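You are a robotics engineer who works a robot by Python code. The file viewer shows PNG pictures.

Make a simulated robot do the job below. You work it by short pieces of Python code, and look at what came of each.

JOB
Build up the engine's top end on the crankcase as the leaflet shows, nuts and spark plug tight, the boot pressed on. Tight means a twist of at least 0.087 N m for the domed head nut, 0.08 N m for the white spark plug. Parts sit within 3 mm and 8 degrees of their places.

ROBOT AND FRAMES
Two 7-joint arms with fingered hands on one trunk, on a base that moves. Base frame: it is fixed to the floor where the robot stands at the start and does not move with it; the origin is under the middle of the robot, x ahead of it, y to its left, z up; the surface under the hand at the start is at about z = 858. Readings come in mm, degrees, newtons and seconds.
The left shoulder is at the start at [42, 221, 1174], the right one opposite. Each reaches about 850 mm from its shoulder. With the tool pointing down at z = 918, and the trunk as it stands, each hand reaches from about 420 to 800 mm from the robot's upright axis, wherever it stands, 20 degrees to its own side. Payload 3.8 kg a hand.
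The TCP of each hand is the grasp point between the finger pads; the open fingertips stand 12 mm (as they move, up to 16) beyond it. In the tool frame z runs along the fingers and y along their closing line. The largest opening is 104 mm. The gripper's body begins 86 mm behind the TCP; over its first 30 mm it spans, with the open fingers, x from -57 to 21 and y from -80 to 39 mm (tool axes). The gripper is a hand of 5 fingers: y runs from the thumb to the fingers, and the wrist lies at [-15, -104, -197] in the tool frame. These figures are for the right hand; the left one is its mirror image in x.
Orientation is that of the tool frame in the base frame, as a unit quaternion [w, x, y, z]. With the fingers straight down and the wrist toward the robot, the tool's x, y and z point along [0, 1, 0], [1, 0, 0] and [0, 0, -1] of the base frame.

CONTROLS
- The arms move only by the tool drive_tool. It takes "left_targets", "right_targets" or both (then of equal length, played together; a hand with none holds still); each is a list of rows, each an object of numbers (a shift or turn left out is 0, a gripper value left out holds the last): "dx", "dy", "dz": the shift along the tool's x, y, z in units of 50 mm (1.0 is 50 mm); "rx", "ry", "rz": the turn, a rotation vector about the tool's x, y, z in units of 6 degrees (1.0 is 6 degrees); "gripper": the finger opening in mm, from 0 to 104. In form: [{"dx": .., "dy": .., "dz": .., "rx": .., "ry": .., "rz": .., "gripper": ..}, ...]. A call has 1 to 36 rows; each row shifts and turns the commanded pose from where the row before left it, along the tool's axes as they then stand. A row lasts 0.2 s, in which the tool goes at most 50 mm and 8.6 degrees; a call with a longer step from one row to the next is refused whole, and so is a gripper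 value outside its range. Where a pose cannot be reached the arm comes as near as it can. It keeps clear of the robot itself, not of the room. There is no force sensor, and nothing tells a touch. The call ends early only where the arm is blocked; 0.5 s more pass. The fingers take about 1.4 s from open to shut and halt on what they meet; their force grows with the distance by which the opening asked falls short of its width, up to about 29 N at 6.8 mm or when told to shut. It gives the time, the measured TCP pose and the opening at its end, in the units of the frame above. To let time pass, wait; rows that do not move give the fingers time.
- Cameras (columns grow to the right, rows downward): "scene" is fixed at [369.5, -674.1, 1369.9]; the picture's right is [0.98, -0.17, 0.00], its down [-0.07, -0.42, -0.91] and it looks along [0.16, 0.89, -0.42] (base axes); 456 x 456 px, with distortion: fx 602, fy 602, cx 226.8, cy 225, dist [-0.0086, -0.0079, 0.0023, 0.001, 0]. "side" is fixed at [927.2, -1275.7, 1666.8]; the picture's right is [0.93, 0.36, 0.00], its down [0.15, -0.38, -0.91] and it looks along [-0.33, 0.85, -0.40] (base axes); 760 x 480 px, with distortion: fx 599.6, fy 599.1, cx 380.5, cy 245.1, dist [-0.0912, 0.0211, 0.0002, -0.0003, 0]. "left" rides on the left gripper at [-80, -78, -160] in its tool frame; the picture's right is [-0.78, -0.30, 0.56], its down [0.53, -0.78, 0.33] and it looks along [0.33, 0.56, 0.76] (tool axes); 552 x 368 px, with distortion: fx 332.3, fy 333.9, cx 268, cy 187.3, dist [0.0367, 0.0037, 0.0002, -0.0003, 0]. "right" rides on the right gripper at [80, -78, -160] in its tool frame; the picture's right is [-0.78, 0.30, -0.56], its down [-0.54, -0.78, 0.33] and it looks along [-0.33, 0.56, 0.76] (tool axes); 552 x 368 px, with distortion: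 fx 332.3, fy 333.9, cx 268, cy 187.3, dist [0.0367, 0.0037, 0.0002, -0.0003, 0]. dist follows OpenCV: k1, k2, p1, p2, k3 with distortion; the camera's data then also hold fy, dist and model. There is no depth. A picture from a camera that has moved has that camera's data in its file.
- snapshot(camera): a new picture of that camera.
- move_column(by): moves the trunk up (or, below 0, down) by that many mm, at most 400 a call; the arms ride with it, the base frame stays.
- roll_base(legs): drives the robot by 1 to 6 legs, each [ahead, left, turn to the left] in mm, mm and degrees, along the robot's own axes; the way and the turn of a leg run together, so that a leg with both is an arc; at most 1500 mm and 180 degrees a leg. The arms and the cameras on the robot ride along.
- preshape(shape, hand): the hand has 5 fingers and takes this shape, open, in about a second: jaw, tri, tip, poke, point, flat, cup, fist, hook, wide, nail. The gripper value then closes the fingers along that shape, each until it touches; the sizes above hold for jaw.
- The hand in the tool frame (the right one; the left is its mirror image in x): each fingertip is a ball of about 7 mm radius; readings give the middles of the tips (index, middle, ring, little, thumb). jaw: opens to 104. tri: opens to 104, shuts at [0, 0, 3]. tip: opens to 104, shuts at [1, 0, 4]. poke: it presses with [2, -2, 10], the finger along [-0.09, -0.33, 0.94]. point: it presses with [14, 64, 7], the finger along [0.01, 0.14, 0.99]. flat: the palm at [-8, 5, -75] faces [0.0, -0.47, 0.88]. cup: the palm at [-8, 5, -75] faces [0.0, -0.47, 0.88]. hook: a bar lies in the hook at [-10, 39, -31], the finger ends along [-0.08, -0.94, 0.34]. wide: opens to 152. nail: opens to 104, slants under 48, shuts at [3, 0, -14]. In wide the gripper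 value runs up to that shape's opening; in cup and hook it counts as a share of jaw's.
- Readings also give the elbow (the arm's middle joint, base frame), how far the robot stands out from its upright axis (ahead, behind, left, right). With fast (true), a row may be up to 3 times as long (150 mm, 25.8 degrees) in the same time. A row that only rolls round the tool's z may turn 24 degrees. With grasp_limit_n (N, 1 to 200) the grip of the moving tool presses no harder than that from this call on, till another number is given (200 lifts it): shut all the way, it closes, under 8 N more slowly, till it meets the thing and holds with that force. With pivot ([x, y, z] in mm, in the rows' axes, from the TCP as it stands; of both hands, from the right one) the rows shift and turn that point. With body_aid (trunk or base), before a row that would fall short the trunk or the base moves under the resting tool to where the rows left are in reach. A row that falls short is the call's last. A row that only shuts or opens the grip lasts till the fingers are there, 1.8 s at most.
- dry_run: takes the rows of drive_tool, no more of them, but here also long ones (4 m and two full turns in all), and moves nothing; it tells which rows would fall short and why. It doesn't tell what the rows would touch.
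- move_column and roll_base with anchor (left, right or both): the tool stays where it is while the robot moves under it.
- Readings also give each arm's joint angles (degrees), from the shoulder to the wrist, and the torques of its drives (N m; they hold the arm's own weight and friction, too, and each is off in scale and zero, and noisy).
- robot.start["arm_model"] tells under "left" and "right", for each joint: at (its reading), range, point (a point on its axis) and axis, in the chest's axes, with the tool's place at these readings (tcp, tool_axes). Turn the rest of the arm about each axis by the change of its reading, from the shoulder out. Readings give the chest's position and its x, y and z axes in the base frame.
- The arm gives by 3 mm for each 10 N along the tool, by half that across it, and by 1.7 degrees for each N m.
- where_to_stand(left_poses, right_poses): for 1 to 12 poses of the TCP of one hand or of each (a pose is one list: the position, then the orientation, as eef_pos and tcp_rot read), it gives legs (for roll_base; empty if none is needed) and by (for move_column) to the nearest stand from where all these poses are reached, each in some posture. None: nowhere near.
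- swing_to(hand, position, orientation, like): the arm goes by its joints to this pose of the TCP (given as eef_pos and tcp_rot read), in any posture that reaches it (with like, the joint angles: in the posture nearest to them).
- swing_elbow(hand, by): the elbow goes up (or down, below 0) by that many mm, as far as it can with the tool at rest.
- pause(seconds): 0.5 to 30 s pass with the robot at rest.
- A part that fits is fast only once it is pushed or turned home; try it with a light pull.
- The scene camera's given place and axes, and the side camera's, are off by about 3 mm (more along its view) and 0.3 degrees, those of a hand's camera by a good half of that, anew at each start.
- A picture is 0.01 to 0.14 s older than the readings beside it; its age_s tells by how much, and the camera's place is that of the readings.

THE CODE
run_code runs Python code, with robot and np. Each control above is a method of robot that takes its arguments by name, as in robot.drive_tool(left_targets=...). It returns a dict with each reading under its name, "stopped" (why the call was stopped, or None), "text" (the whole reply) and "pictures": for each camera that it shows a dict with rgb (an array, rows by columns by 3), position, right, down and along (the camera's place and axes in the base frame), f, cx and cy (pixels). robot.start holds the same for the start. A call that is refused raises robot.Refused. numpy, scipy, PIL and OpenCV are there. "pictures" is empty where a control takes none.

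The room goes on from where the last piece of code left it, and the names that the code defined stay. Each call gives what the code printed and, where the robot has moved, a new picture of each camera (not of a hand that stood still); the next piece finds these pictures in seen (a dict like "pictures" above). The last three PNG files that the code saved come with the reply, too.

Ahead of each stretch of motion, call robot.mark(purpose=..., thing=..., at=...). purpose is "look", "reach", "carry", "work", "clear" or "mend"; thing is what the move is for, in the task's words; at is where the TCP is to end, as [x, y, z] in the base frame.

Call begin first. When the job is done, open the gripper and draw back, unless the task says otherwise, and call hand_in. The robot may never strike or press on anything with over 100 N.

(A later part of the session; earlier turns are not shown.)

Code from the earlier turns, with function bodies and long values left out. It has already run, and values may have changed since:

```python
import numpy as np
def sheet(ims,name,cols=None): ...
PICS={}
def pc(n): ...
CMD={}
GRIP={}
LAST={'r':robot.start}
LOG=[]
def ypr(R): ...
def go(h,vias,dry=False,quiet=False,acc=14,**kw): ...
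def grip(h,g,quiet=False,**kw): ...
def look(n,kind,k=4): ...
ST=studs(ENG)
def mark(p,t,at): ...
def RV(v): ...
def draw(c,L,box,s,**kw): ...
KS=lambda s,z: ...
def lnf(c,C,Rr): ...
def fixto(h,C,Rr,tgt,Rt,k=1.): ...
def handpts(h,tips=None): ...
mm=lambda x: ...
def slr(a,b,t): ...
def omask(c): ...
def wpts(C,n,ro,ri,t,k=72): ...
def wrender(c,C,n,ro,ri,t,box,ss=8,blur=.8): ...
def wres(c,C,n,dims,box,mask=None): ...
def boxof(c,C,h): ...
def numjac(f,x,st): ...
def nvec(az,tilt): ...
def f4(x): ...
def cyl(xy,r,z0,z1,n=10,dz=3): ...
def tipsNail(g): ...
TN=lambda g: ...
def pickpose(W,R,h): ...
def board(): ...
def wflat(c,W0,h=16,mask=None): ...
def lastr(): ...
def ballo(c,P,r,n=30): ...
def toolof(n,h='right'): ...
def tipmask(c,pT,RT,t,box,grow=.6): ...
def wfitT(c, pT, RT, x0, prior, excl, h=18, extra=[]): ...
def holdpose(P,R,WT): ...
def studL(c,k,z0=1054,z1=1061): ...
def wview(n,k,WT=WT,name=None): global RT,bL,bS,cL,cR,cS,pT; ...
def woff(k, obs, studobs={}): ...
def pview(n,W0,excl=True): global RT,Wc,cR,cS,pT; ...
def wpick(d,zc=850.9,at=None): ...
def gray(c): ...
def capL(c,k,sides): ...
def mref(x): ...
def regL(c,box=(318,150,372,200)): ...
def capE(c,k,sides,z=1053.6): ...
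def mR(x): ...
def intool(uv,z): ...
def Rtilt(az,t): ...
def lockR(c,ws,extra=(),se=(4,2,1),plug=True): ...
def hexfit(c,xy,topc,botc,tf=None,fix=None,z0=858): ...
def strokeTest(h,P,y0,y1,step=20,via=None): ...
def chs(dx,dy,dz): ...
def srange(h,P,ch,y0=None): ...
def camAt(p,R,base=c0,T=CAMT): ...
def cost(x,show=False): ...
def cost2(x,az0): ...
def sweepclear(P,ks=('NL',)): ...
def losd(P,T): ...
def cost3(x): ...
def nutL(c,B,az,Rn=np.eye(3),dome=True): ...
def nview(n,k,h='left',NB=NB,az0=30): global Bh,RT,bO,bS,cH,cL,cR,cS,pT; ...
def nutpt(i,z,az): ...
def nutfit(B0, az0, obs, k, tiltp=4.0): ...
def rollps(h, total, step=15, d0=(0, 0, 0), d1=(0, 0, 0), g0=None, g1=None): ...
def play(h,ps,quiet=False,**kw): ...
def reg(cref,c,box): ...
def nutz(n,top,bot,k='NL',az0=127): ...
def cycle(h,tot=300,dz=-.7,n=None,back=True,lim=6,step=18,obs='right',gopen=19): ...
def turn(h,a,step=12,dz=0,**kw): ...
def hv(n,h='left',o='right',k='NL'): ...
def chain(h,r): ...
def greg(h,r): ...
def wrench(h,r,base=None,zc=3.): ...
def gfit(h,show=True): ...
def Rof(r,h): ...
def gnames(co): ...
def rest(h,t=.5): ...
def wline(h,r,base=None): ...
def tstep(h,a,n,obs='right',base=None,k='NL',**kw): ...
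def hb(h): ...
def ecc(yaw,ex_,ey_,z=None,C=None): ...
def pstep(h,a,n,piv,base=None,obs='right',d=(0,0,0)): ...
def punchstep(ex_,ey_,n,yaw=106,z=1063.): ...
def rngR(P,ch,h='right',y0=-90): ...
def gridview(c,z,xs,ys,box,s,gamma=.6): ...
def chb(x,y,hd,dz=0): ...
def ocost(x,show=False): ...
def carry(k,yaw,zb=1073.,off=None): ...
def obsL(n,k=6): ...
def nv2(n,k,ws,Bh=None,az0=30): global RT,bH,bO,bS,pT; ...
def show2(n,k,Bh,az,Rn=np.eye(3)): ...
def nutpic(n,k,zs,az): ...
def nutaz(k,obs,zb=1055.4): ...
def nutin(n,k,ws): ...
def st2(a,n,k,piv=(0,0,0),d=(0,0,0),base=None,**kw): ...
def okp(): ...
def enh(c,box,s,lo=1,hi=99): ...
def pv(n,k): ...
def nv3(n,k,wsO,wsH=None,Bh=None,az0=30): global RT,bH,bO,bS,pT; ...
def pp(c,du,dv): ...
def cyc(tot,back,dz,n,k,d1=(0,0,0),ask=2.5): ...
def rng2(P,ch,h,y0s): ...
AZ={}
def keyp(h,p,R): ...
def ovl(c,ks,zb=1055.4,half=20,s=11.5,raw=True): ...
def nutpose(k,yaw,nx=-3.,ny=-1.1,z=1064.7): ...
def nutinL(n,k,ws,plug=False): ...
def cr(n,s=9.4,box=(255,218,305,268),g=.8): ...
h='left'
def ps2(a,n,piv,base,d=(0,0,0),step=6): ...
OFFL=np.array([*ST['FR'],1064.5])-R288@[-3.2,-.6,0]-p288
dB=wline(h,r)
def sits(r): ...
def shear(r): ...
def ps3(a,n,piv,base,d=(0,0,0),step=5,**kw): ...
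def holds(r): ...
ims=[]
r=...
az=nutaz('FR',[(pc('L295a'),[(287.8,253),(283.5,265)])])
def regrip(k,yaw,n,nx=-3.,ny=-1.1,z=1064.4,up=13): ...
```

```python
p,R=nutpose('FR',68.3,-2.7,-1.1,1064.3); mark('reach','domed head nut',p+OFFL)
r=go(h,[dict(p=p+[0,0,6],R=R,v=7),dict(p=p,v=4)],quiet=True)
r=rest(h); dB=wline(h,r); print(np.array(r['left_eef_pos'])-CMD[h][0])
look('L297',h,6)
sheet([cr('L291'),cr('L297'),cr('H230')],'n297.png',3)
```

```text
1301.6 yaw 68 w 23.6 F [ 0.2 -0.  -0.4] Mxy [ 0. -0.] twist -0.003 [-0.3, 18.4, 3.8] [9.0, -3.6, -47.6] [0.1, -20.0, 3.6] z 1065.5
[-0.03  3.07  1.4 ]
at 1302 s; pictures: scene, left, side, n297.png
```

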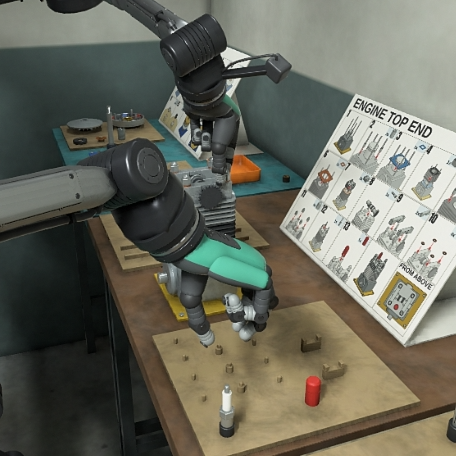

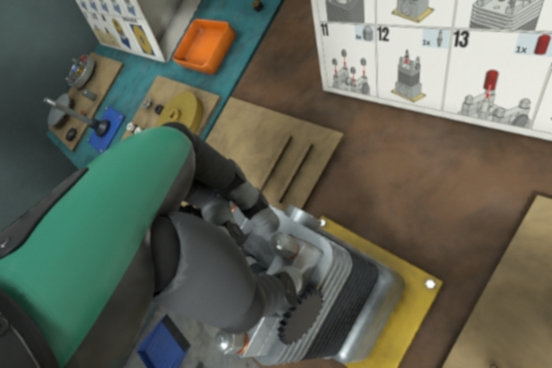

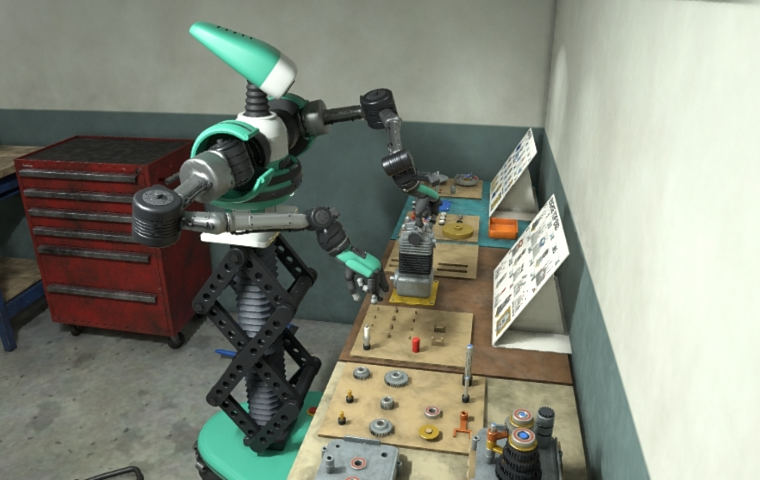

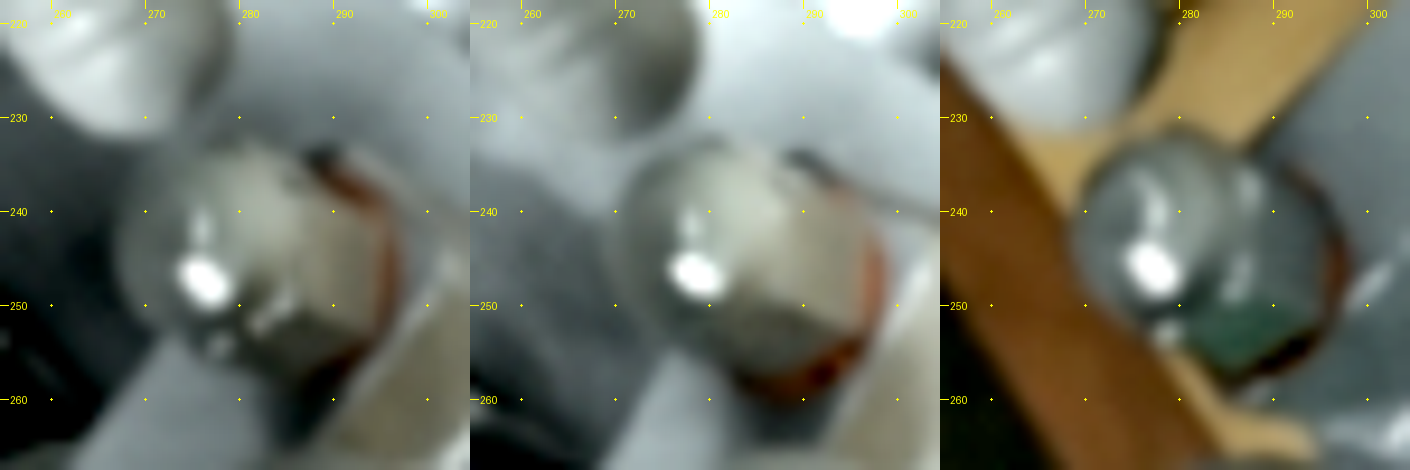

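```python
mark('work','domed head nut',CMD[h][0]+OFFL)
p,R=CMD[h]; p1=p+R@[-.8,-.4,0]
r=play(h,[(p1,R,24),(p1,R,0)],quiet=True,grasp_limit_n=27); wline(h,r,dB); look('L298a',h,4); print(shear(r))
sheet([cr('L298a'),cr('H231a')],'n298.png',4)
```

```text
1303.3 yaw 68 w 5.2 F [-0.2 -1.5  1.5] Mxy [0. 0.] twist 0.038 [-1.8, 5.7, 3.0] [8.3, -2.8, -50.7] [-0.9, -8.0, 1.3] z 1065.6
3.758555685471997
at 1303 s; pictures: scene, left, side, n298.png
```

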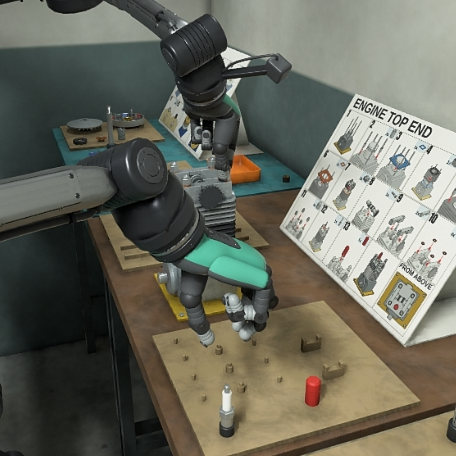

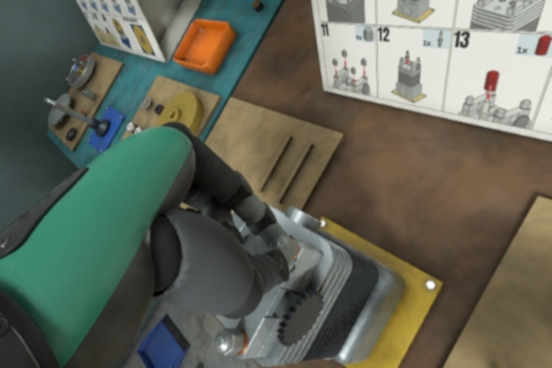

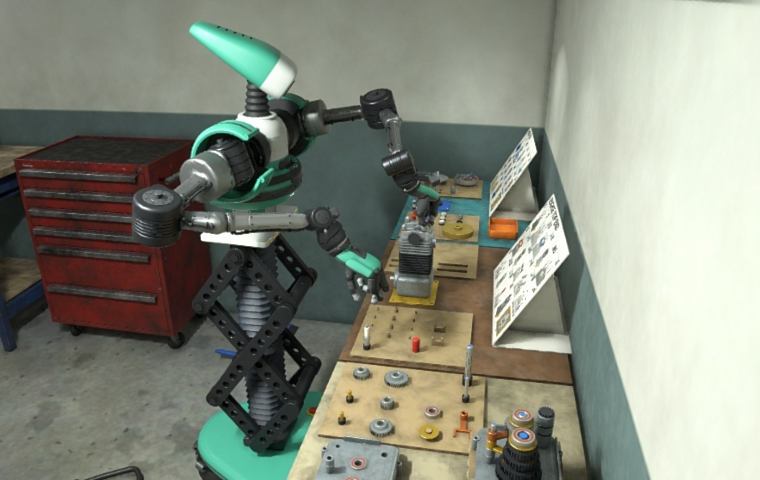

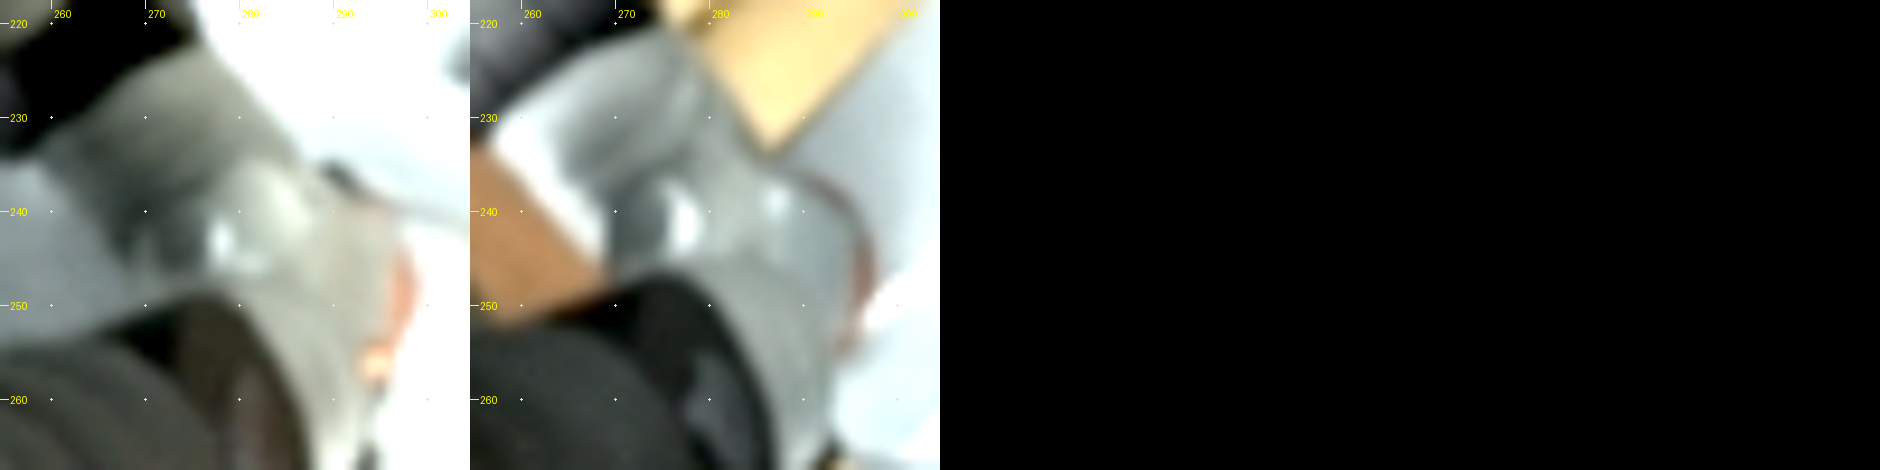

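```python
ims=[cr('L298a')]
for j,(a_,pv_) in enumerate([(10,(-1,-7,0)),(10,(-1,-7,0)),(10,(-.5,-1.5,0))]):
    n='L299%s'%'abcdef'[j]; r=ps3(a_,n,pv_,dB); ims.append(cr(n)); print('   shear',round(shear(r)))
    if not holds(r) or shear(r)>22: break
sheet(ims,'n299.png',4)
```

```text
1304.8 yaw 58 w 2.7 F [-2.4 -1.2  4.1] Mxy [0.01 0.  ] twist 0.002 [-1.2, 7.0, 3.8] [8.1, -2.5, -57.9] [-3.0, -7.4, 2.0] z 1064.7
   shear -7
1306.4 yaw 48 w 0.6 F [ 1.9 -6.4  1.2] Mxy [0.01 0.  ] twist -0.083 [-1.9, 0.4, 1.9] [8.9, -4.1, -56.8] [-10.0, 7.3, -3.5] z 1063.1
   shear -130
at 1306 s; pictures: scene, right, left, side, n299.png
```

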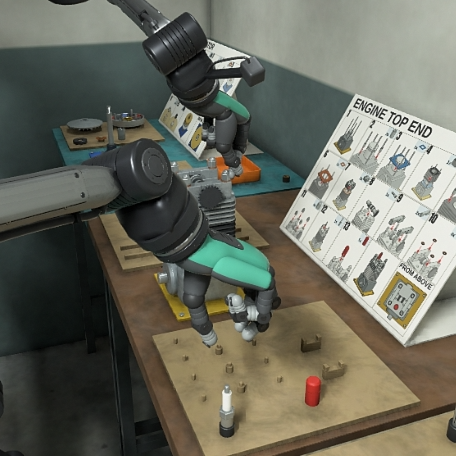

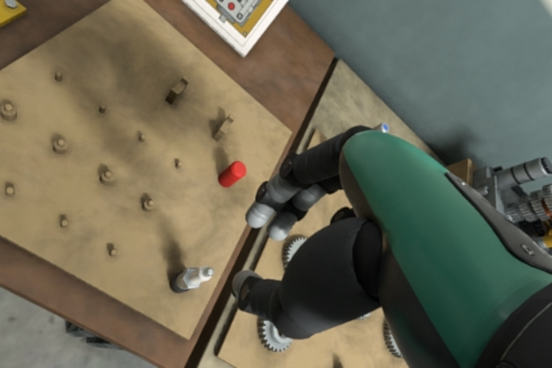

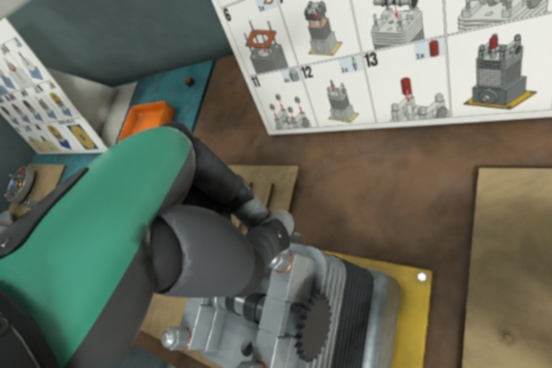

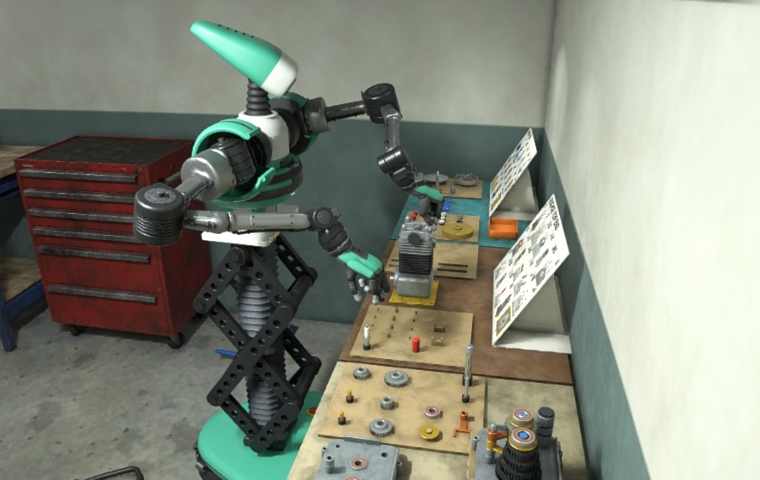

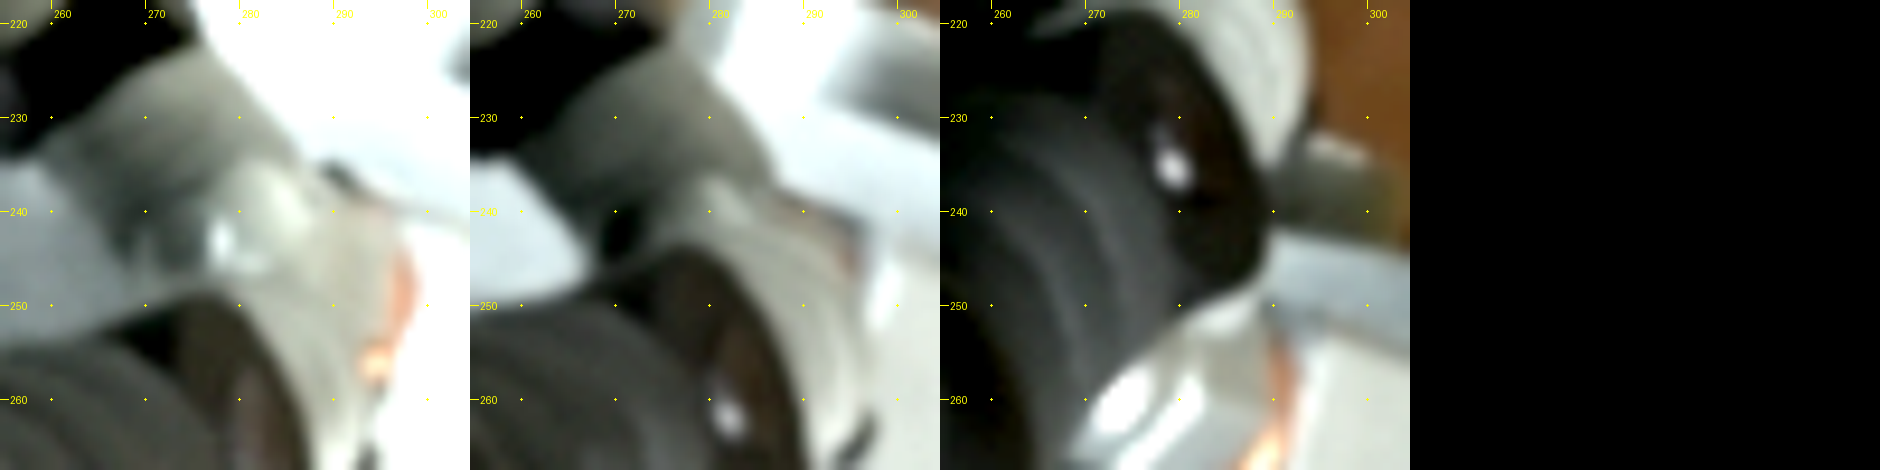

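```python
print([n for n in PICS if n[1:4].isdigit() and 229<=int(n[1:4])<=236])
dB0=wrench('left',LOG[335][3])[2]
for i in range(335,344): wline('left',LOG[i][3],dB0)
s1=robot.snapshot(camera='left'); s2=robot.snapshot(camera='left'); print(s1.keys()); print(s1.get('left_joint torques'),s2.get('left_joint torques'),LAST['r']['left_joint torques'])
```

```text
['H229a', 'O229a', 'H229b', 'O229b', 'H229c', 'O229c', 'H230', 'O230', 'H231a', 'O231a', 'H231b', 'O231b', 'H231c', 'O231c', 'H231d', 'O231d', 'H231e', 'O231e', 'H231f', 'O231f', 'H231g', 'O231g', 'H232', 'O232', 'H233a', 'O233a', 'H233b', 'O233b', 'S233', 'H233c', 'O233c', 'H233d', 'O233d', 'O234', 'D235', 'S235', 'L236', 'R236', 'S236']
1013.5 yaw 106 w 27.6 F [0. 0. 0.] Mxy [0. 0.] twist -0.0 [0.1, 20.0, 3.3] [8.6, -4.7, -47.2] [0.0, -19.7, 2.8] z 1064.1
1014.8 yaw 106 w 28.5 F [ 0.7  4.4 -1.3] Mxy [-0. -0.] twist -0.056 [0.1, 20.0, 3.3] [8.6, -4.7, -47.2] [-0.3, -27.3, 3.9] z 1065.2
1015.3 yaw 106 w 26.7 F [ 0.4  6.2 -1.5] Mxy [-0.01 -0.  ] twist -0.033 [0.1, 20.0, 3.3] [8.6, -4.7, -47.2] [0.2, -25.2, 4.0] z 1065.6
1016.3 yaw 106 w 27.6 F [ 0.8 14.4 -3.3] Mxy [-0.01 -0.  ] twist 0.011 [0.1, 20.0, 3.3] [8.6, -4.7, -47.2] [1.5, -28.9, 3.8] z 1064.9
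1016.8 yaw 106 w 27.6 F [ 0.8 16.6 -4. ] Mxy [-0.01 -0.  ] twist 0.005 [0.1, 20.0, 3.3] [8.6, -4.7, -47.2] [1.3, -28.1, 4.3] z 1066.0
1017.7 yaw 106 w 27.2 F [ 1.6 23.1 -4.5] Mxy [-0.01 -0.01] twist 0.006 [0.1, 20.0, 3.3] [8.6, -4.7, -47.2] [1.2, -30.5, 3.9] z 1064.8
1018.2 yaw 106 w 27.4 F [ 1.5 23.9 -4.9] Mxy [-0.01 -0.01] twist 0.065 [0.1, 20.0, 3.3] [8.6, -4.7, -47.2] [1.2, -30.5, 3.9] z 1064.7
1019.7 yaw 106 w 25.7 F [ 0.4 -0.1 -0.4] Mxy [-0.01 -0.  ] twist -0.066 [0.1, 20.0, 3.3] [8.6, -4.7, -47.2] [0.3, -19.9, 3.4] z 1063.9
1020.2 yaw 106 w 25.7 F [ 0.1 -0.2  0. ] Mxy [-0. -0.] twist -0.04 [0.1, 20.0, 3.3] [8.6, -4.7, -47.2] [0.3, -19.9, 3.4] z 1063.6
dict_keys(['stopped', 'text', 'taken', 'pictures'])
None None [13.05, 0.02, 6.23, 0.97, 1.03, 0.05, -0.13]
at 1306 s; pictures: none, as the robot has not moved
```

```python
ims=[]
for n in ['O229a','O229c','O230','O231c','O231e','O231f','O231g','O232','O233a','O233c','O233d','O234']:
    c=pc(n); M=np.array([*ST['NL'],1062.]); ims.append(draw(enh(c,tuple(int(v) for v in boxof(c,M,10)),1,1,99),[],tuple(boxof(c,M,18)),12.5,gamma=.8))
sheet(ims,'n299b.png',4)
ims=[cr(n,box=(255,225,315,300),s=6.2) for n in ['H232','H233a','H233b','H233c','H233d']]
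sheet(ims,'n299c.png',5)
```

```text
at 1306 s; pictures: n299b.png, n299c.png
```

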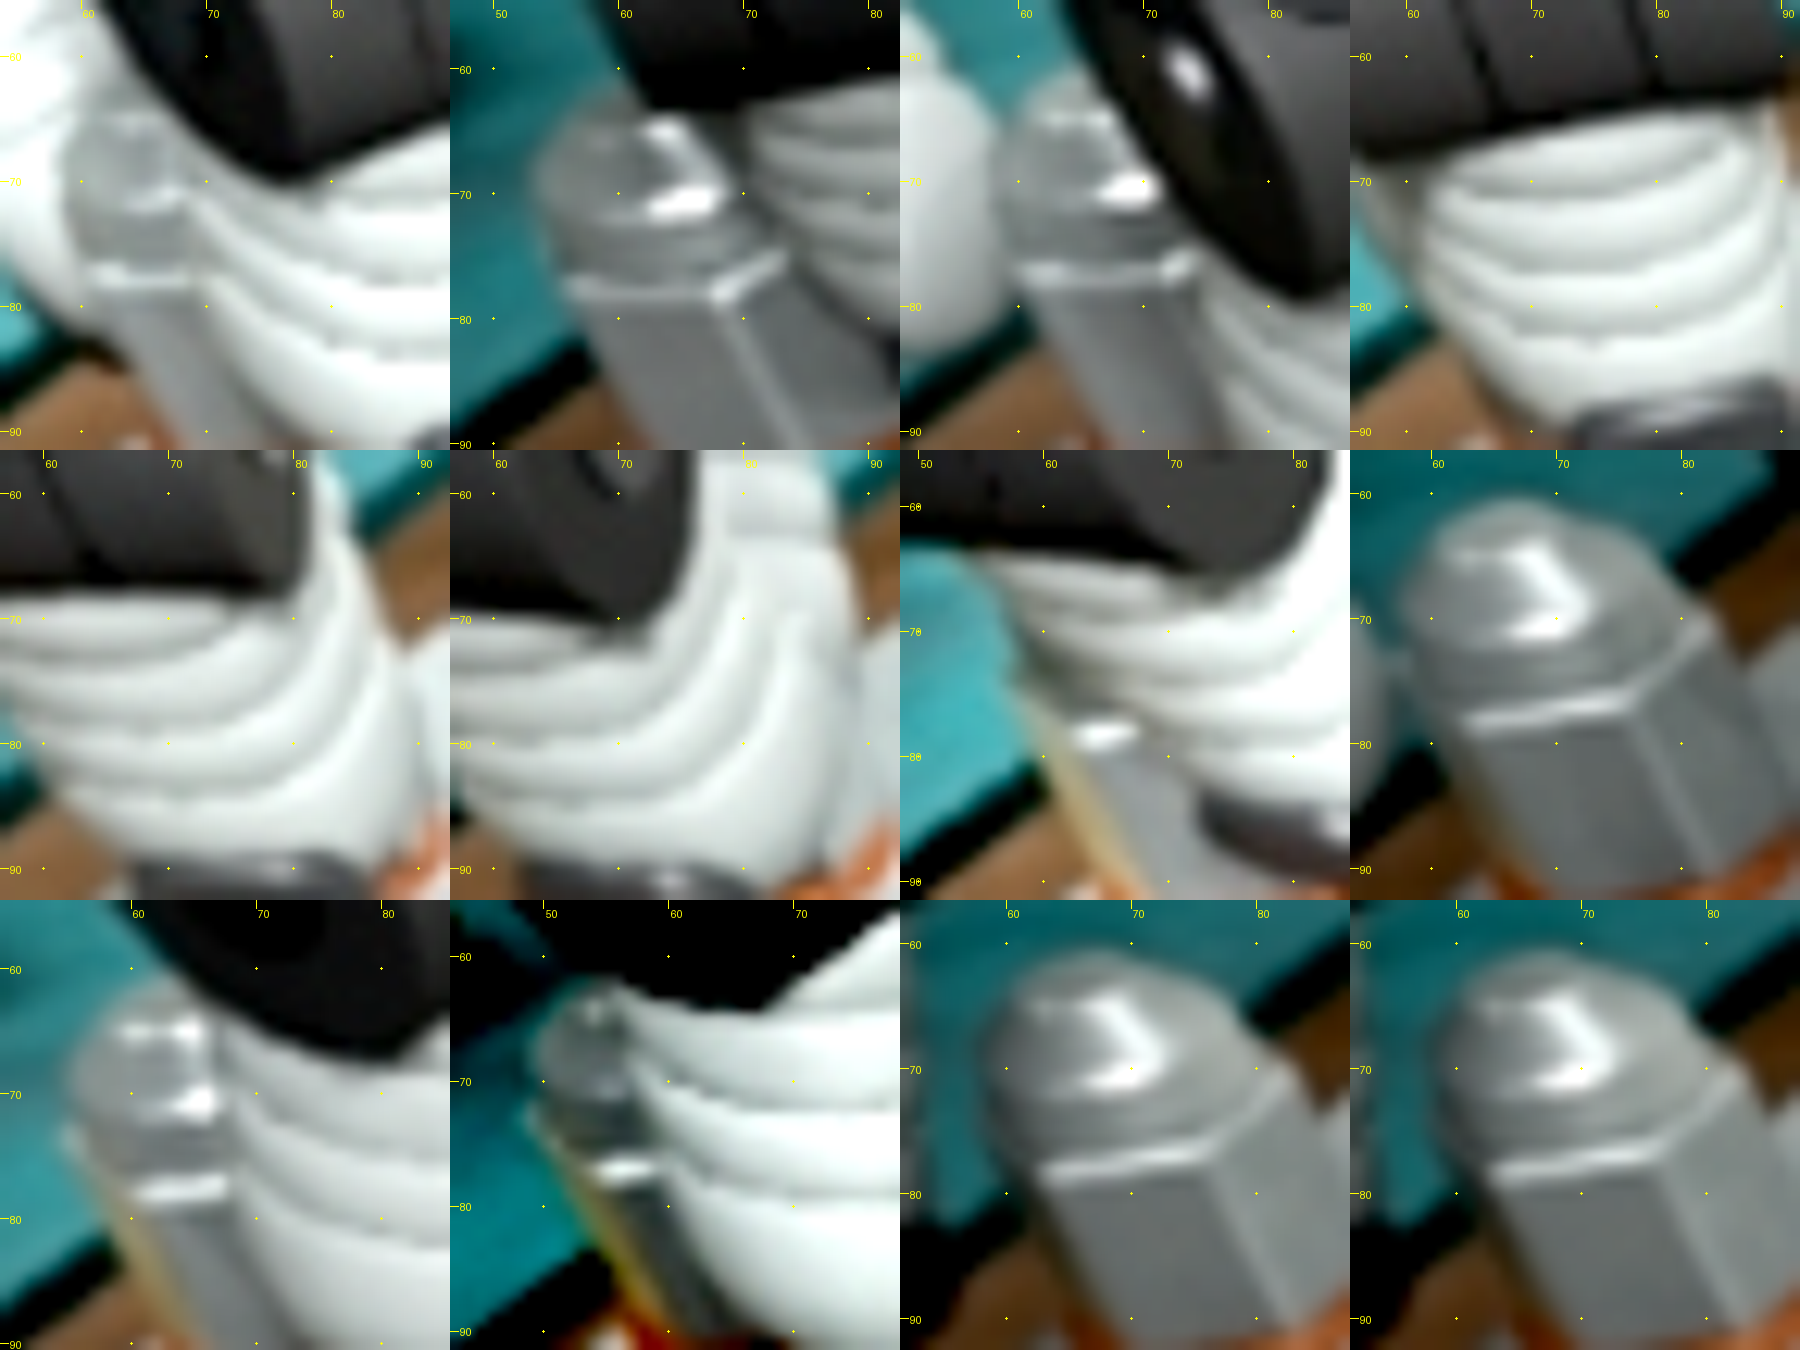

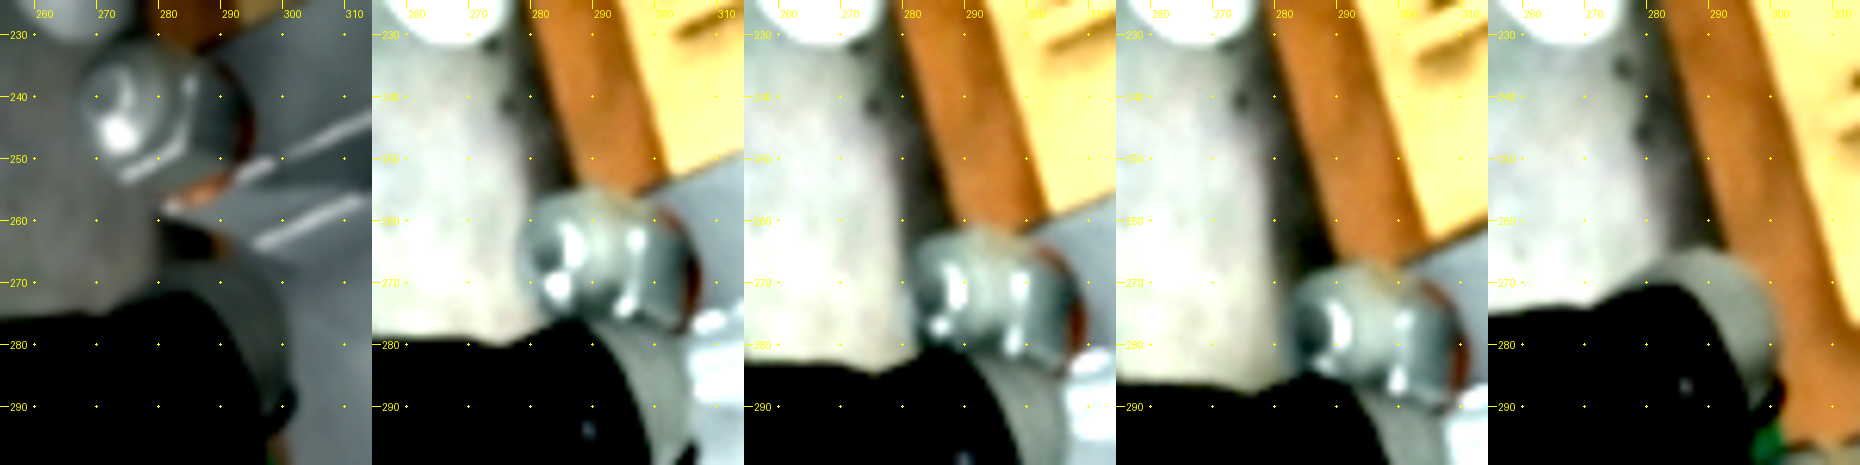

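```python
ims=[]
names=[n for n in ['O234','L236','L274','R274','R279','O284','L294a','L299b'] if n in PICS]
for n in names:
    c=pc(n); M=np.array([*ST['NL'],1062.]); bx=tuple(boxof(c,M,17))
    try: ims.append(draw(enh(c,tuple(int(v) for v in boxof(c,M,10)),1,1,99),[],bx,6.8,gamma=.8))
    except Exception as e: print(n,e); ims.append(draw(c,[],bx,6.8))
for az in (46,6):
    for n in names:
        c=pc(n); M=np.array([*ST['NL'],1062.]); bx=tuple(boxof(c,M,17)); ims.append(draw(c,nutL(c,np.array([*ST['NL'],1055.2]),az+30),bx,6.8,gamma=.7))
sheet(ims,'n299d.png',len(names)); print(names)
```

```text
['O234', 'L236', 'L274', 'R274', 'R279', 'O284', 'L294a', 'L299b']
at 1306 s; pictures: n299d.png
```

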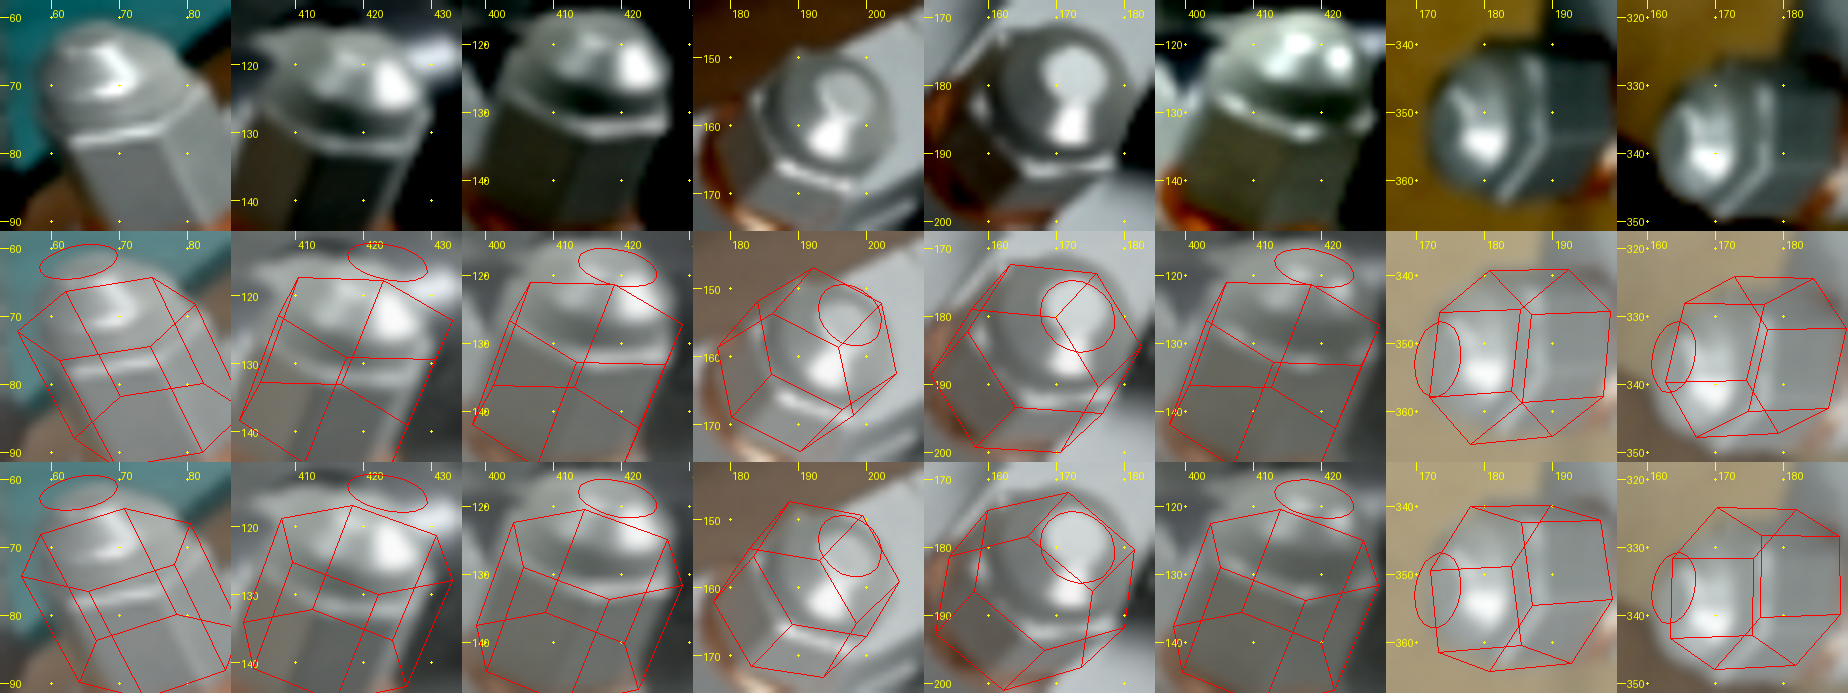

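```python
names=[n for n in PICS if n[0]=='O' and n[1:4].isdigit() and 277<=int(n[1:4])<=284]; print(names)
ims=[]
for n in names:
    c=pc(n); ims.append(draw(enh(c,(402,115,428,142),1,1,99),[],(396,108,434,146),8.2,gamma=.7))
sheet(ims,'n299e.png',6)
```

```text
['O277', 'O278', 'O279', 'O280e', 'O280', 'O281e', 'O281', 'O282e', 'O282', 'O283s', 'O283e', 'O284']
at 1306 s; pictures: n299e.png
```

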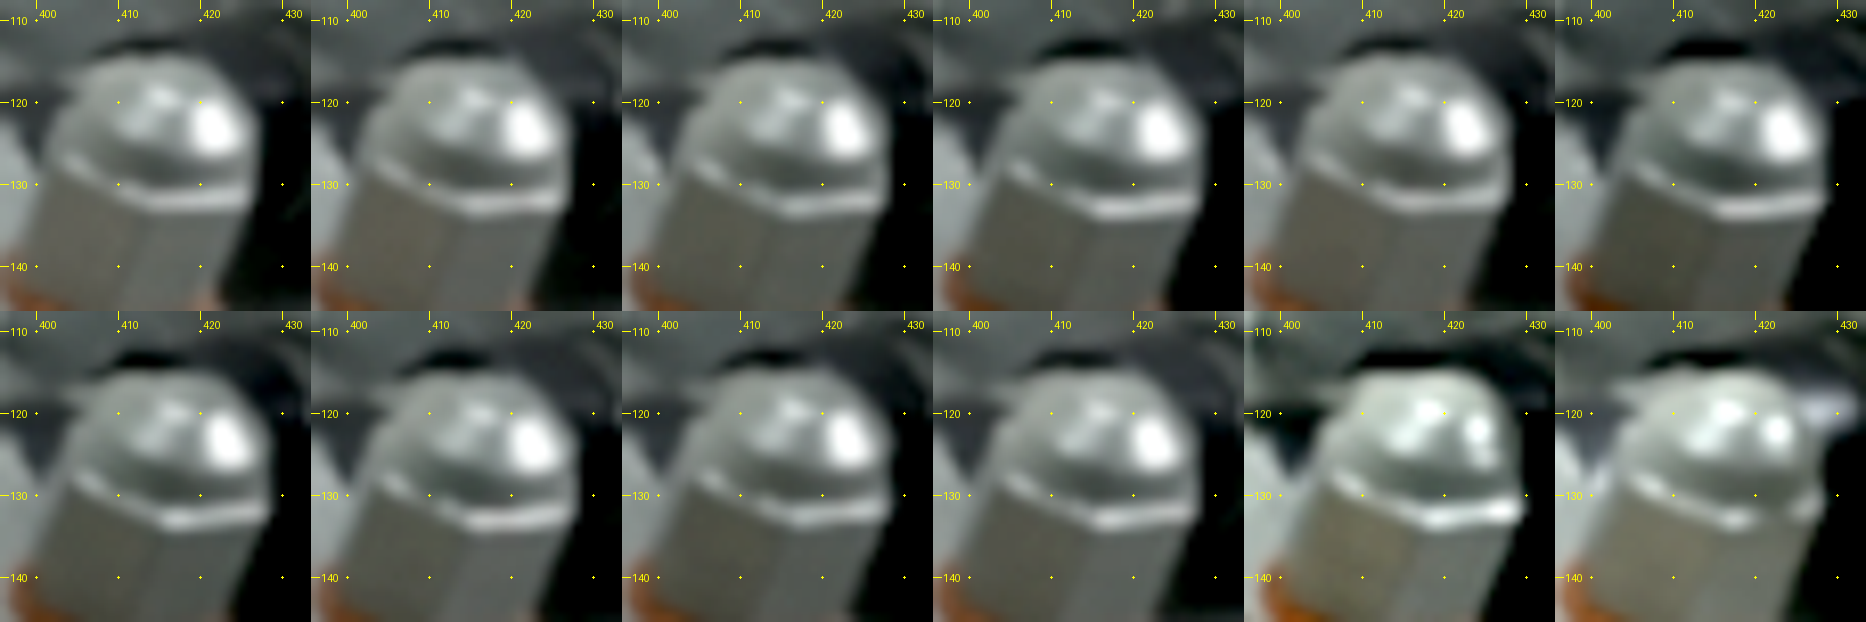

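```python
pO=np.array([419,286,1004.]); obs=[]
for n,(kind,c) in PICS.items():
    if kind!='left': continue
    try: p,R=toolof(n,'left')
    except: continue
    if np.linalg.norm(p-pO)<9: obs.append(n)
print(len(obs),obs)
print(PICS['O284'][1].keys())
```

```text
61 ['L236', 'L239', 'L240', 'L241', 'O242', 'O243', 'O244e', 'O244', 'O245e', 'O247', 'O248e', 'O250', 'O251a', 'O251b', 'O252', 'O254a', 'O254b', 'O255', 'O256a', 'O256b', 'O256c', 'O256d', 'O257a', 'O257b', 'O257c', 'O257d', 'O258a', 'O258b', 'O259', 'L262', 'L263', 'O264a', 'O264b', 'O265', 'O266e', 'O266', 'O267e', 'O267', 'O268e', 'O268', 'O269a', 'O269b', 'O269c', 'O270', 'L272', 'L273', 'L274', 'L275', 'L276', 'O277', 'O278', 'O279', 'O280e', 'O280', 'O281e', 'O281', 'O282e', 'O282', 'O283s', 'O283e', 'O284']
dict_keys(['position', 'right', 'down', 'along', 'f', 'cx', 'cy', 'fy', 'dist', 'model', 'age_s', 'rgb'])
at 1306 s; pictures: none, as the robot has not moved
```

```python
import cv2
ref=pc('O277')['rgb'].astype(np.float32)
def regbox(ref,im,box):
    x0,y0,x1,y1=box; best=None
    g0=cv2.resize(ref[y0:y1,x0:x1],None,fx=6,fy=6,interpolation=cv2.INTER_CUBIC)
    g1=cv2.resize(im[y0-6:y1+6,x0-6:x1+6].astype(np.float32),None,fx=6,fy=6,interpolation=cv2.INTER_CUBIC)
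    m=cv2.matchTemplate(g1,g0,cv2.TM_CCOEFF_NORMED); j,i=np.unravel_index(m.argmax(),m.shape); return i/6-6,j/6-6,m.max()
sel=['L236','L240','O243','O247','O252','O255','O259','L262','O265','O267','O270','L272','L274','O277','O279','O281','O283s','O284']
ims=[]
for n in sel:
    c=pc(n); dx,dy,q=regbox(ref,c['rgb'],(392,136,426,156)); M=np.float32([[1,0,-dx],[0,1,-dy]])
    c2=dict(c); c2['rgb']=cv2.warpAffine(c['rgb'],M,(552,368),flags=cv2.INTER_CUBIC)
    ims.append(draw(enh(c2,(402,126,426,144),1,1,99),[],(396,112,432,148),8.6,gamma=.7)); print(n,round(dx,1),round(dy,1),round(q,2),end=' | ')
sheet(ims,'n299f.png',6)
```

```text
L236 3.5 0.3 0.89 | L240 2.2 0.7 0.89 | O243 2.2 0.8 0.88 | O247 2.0 1.2 0.9 | O252 1.5 0.5 0.9 | O255 1.2 0.3 0.93 | O259 1.3 0.3 0.97 | L262 1.3 0.3 0.92 | O265 1.8 0.3 0.86 | O267 1.8 0.3 0.87 | O270 1.5 0.5 0.98 | L272 1.3 0.5 0.98 | L274 0.7 0.3 0.98 | O277 0.0 0.0 1.0 | O279 1.2 0.5 0.95 | O281 1.5 0.7 0.96 | O283s 0.7 0.5 0.94 | O284 0.8 0.3 0.84 |
at 1306 s; pictures: n299f.png
```

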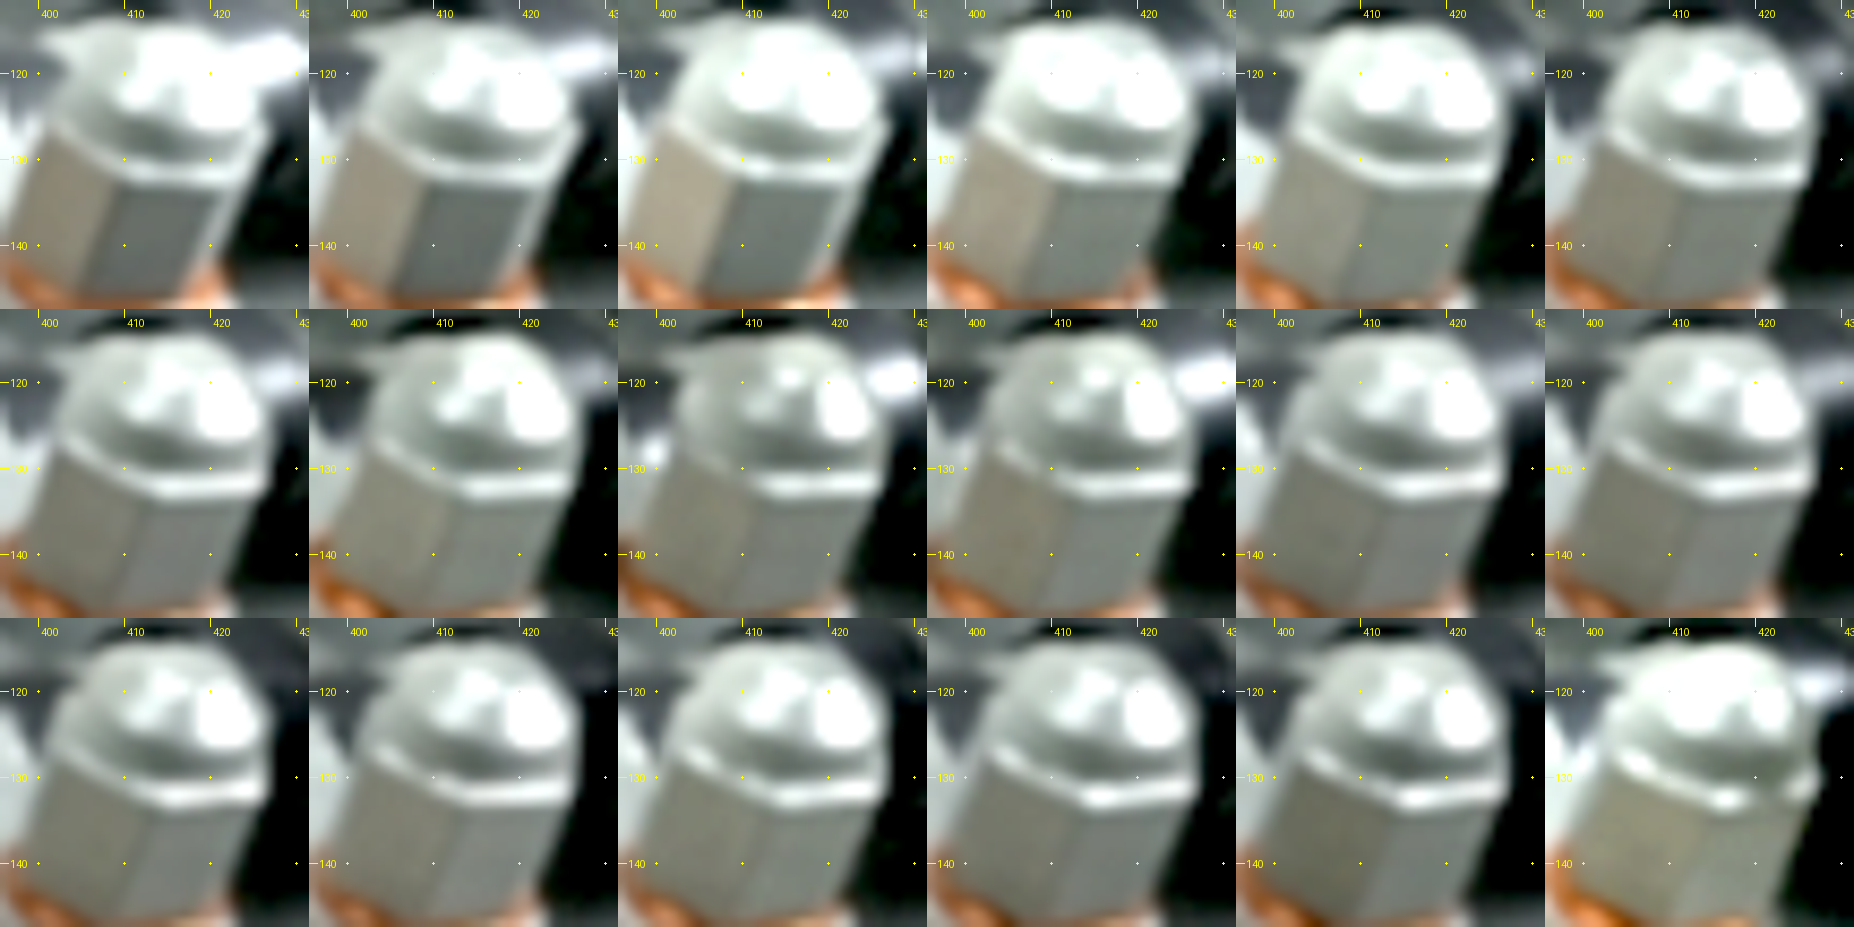

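```python
def strip(sel,box,rb,eb,s,refn):
    ref=pc(refn)['rgb'].astype(np.float32); ims=[]
    for n in sel:
        c=pc(n); dx,dy,q=regbox(ref,c['rgb'],rb); M=np.float32([[1,0,-dx],[0,1,-dy]])
        c2=dict(c); c2['rgb']=cv2.warpAffine(c['rgb'],M,(552,368),flags=cv2.INTER_CUBIC)
        ims.append(draw(enh(c2,eb,1,1,99),[],box,s,gamma=.8))
    return ims
a_=strip(['O270','L272','L274','O279','O282','O284'],(333,66,365,102),(330,88,362,108),(340,82,357,95),9.6,'O284')
b_=strip(['O259','L262','O270','L274','O282','O284'],(402,52,434,88),(400,74,432,94),(412,68,426,80),9.6,'O284')
sheet(a_+b_,'n299g.png',6)
for i,e in enumerate(LOG):
    if i>344 and e[0]=='right' and e[3]['time_s']<1213:
        d=e[3]; print(i,d['time_s'],e[1][0].round(0),round(ypr(e[1][1])[0]),e[2],end=' || ')
```

```text
345 1024.6 [506. -40. 925.] 30 24 || 346 1030.2 [508. -41. 875.] 35 24 || 347 1031.1 [507. -42. 871.] 35 17 || 348 1032.1 [507. -42. 871.] 35 0 || 349 1036.9 [ 510.  154. 1085.] 38 0 || 350 1037.4 [ 510.  154. 1085.] 38 0 || 351 1038.7 [ 511.  153. 1074.] 38 0 || 352 1039.8 [ 510.  153. 1068.] 38 0 || 353 1044.4 [ 510.  153. 1067.] 76 0 || 354 1045.9 [ 510.  153. 1067.] 76 19 || 355 1049.8 [ 510.  153. 1067.] 40 19 || 356 1051.1 [ 510.  153. 1067.] 40 0 || 357 1055.7 [ 510.  153. 1066.] 76 0 || 358 1057.2 [ 510.  153. 1066.] 76 19 || 359 1060.9 [ 510.  153. 1066.] 16 19 || 360 1062.5 [ 510.  153. 1066.] 16 0 || 361 1067.0 [ 510.  153. 1065.] 76 0 || 362 1069.2 [ 510.  153. 1065.] 76 19 || 363 1072.8 [ 511.  153. 1065.] 16 19 || 364 1073.9 [ 511.  153. 1065.] 16 0 || 365 1078.5 [ 511.  153. 1065.] 76 0 || 366 1080.0 [ 511.  153. 1065.] 76 19 || 367 1083.7 [ 510.  153. 1065.] 16 19 || 368 1084.9 [ 510.  153. 1065.] 16 0 || 369 1088.0 [ 510.  153. 1065.] -104 0 || 370 1089.3 [ 510.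  153. 1088.] -104 24 || 371 1091.8 [ 510.  153. 1088.] 16 24 || 372 1094.7 [ 510.  153. 1088.] 16 26 || 373 1096.0 [ 510.  154. 1064.] 12 26 || 374 1096.5 [ 510.  154. 1064.] 12 26 || 375 1097.4 [ 509.  154. 1065.] 12 20 || 376 1098.7 [ 509.  154. 1065.] 12 0 || 377 1099.2 [ 509.  154. 1065.] 12 0 || 378 1100.4 [ 509.  154. 1065.] -12 0 || 379 1101.0 [ 509.  154. 1065.] -12 0 || 380 1102.8 [ 509.  154. 1065.] -12 20 || 381 1104.4 [ 509.  154. 1065.] 19 20 || 382 1105.0 [ 509.  154. 1065.] 19 20 || 383 1106.6 [ 509.  154. 1065.] 19 8 || 384 1107.1 [ 509.  154. 1065.] 19 8 || 385 1108.3 [ 509.  154. 1066.] -5 8 || 386 1108.9 [ 509.  154. 1066.] -5 8 || 387 1110.0 [ 509.  154. 1066.] -29 8 || 388 1110.6 [ 509.  154. 1066.] -29 8 || 389 1111.6 [ 509.  154. 1066.] -53 8 || 390 1112.2 [ 509.  154. 1066.] -53 8 || 391 1113.2 [ 509.  154. 1066.] -53 4.5 || 392 1113.7 [ 509.  154. 1066.] -53 4.5 || 393 1114.6 [ 509.  154. 1066.] -67 4.5 || 394 1115.1 [ 509.  154. 1066.] -67 4.5 || 395 1116.1 [ 509.  154. 1066.] -81 4.5 || 396 1116.6 [ 509.  154. 1066.] -81 4.5 || 397 1117.3 [ 509.  154. 1066.] -95 4.5 || 398 1117.8 [ 509.  154. 1066.] -95 4.5 || 399 1118.7 [ 509.  154. 1066.] -112 4.5 || 400 1119.3 [ 509.  154. 1066.] -112 4.5 || 401 1120.1 [ 509.  154. 1066.] -112 0 || 402 1120.7 [ 509.  154. 1066.] -112 0 || 403 1122.2 [ 509.  154. 1066.] -112 22 || 404 1126.0 [551. -33. 923.] -62 24 || 405 1133.1 [551. -27. 872.] -66 20 || 406 1133.9 [549. -28. 873.] -66 20 || 407 1135.3 [549. -28. 873.] -66 2.5 || 408 1140.6 [ 498.  214. 1084.] 38 2.5 || 409 1141.1 [ 498.  214. 1084.] 38 2.5 || 410 1142.3 [ 497.  215. 1073.] 38 2.5 || 411 1143.0 [ 498.  214. 1068.] 38 2.5 || 412 1147.7 [ 498.  214. 1067.] 76 2.5 || 413 1149.3 [ 498.  214. 1067.] 76 19 || 414 1152.9 [ 498.  213. 1067.] 16 19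 || 415 1154.0 [ 498.  213. 1067.] 16 2.5 || 416 1158.5 [ 498.  213. 1066.] 76 2.5 || 417 1160.0 [ 498.  213. 1066.] 76 19 || 418 1163.6 [ 498.  213. 1066.] 16 19 || 419 1165.0 [ 498.  213. 1066.] 16 2.5 || 420 1169.5 [ 498.  213. 1066.] 76 2.5 || 421 1170.8 [ 498.  213. 1066.] 76 19 || 422 1174.4 [ 498.  213. 1066.] 16 19 || 423 1175.6 [ 498.  213. 1066.] 16 2.5 || 424 1180.1 [ 498.  213. 1066.] 76 2.5 || 425 1181.1 [ 498.  213. 1066.] 76 19 || 426 1184.7 [ 498.  213. 1066.] 16 19 || 427 1191.4 [ 498.  213. 1066.] 16 2.5 || 428 1194.2 [ 498.  213. 1066.] -114 2.5 || 429 1196.1 [ 498.  213. 1066.] -164 2.5 || 430 1197.4 [ 498.  213. 1066.] -164 20 || 431 1202.9 [653. -63. 880.] -55 24 || 432 1203.8 [652. -65. 871.] -55 20 || 433 1205.1 [652. -65. 871.] -55 2.5 || 434 1210.1 [ 448.  141. 1083.] 38 2.5 || 435 1210.6 [ 448.  141. 1083.] 38 2.5 || 436 1211.7 [ 447.  139. 1073.] 38 2.5 || 437 1212.4 [ 447.  141. 1077.] 38 2.5 || 438 1212.9 [ 447.  141. 1077.] 38 2.5 ||
at 1306 s; pictures: n299g.png
```

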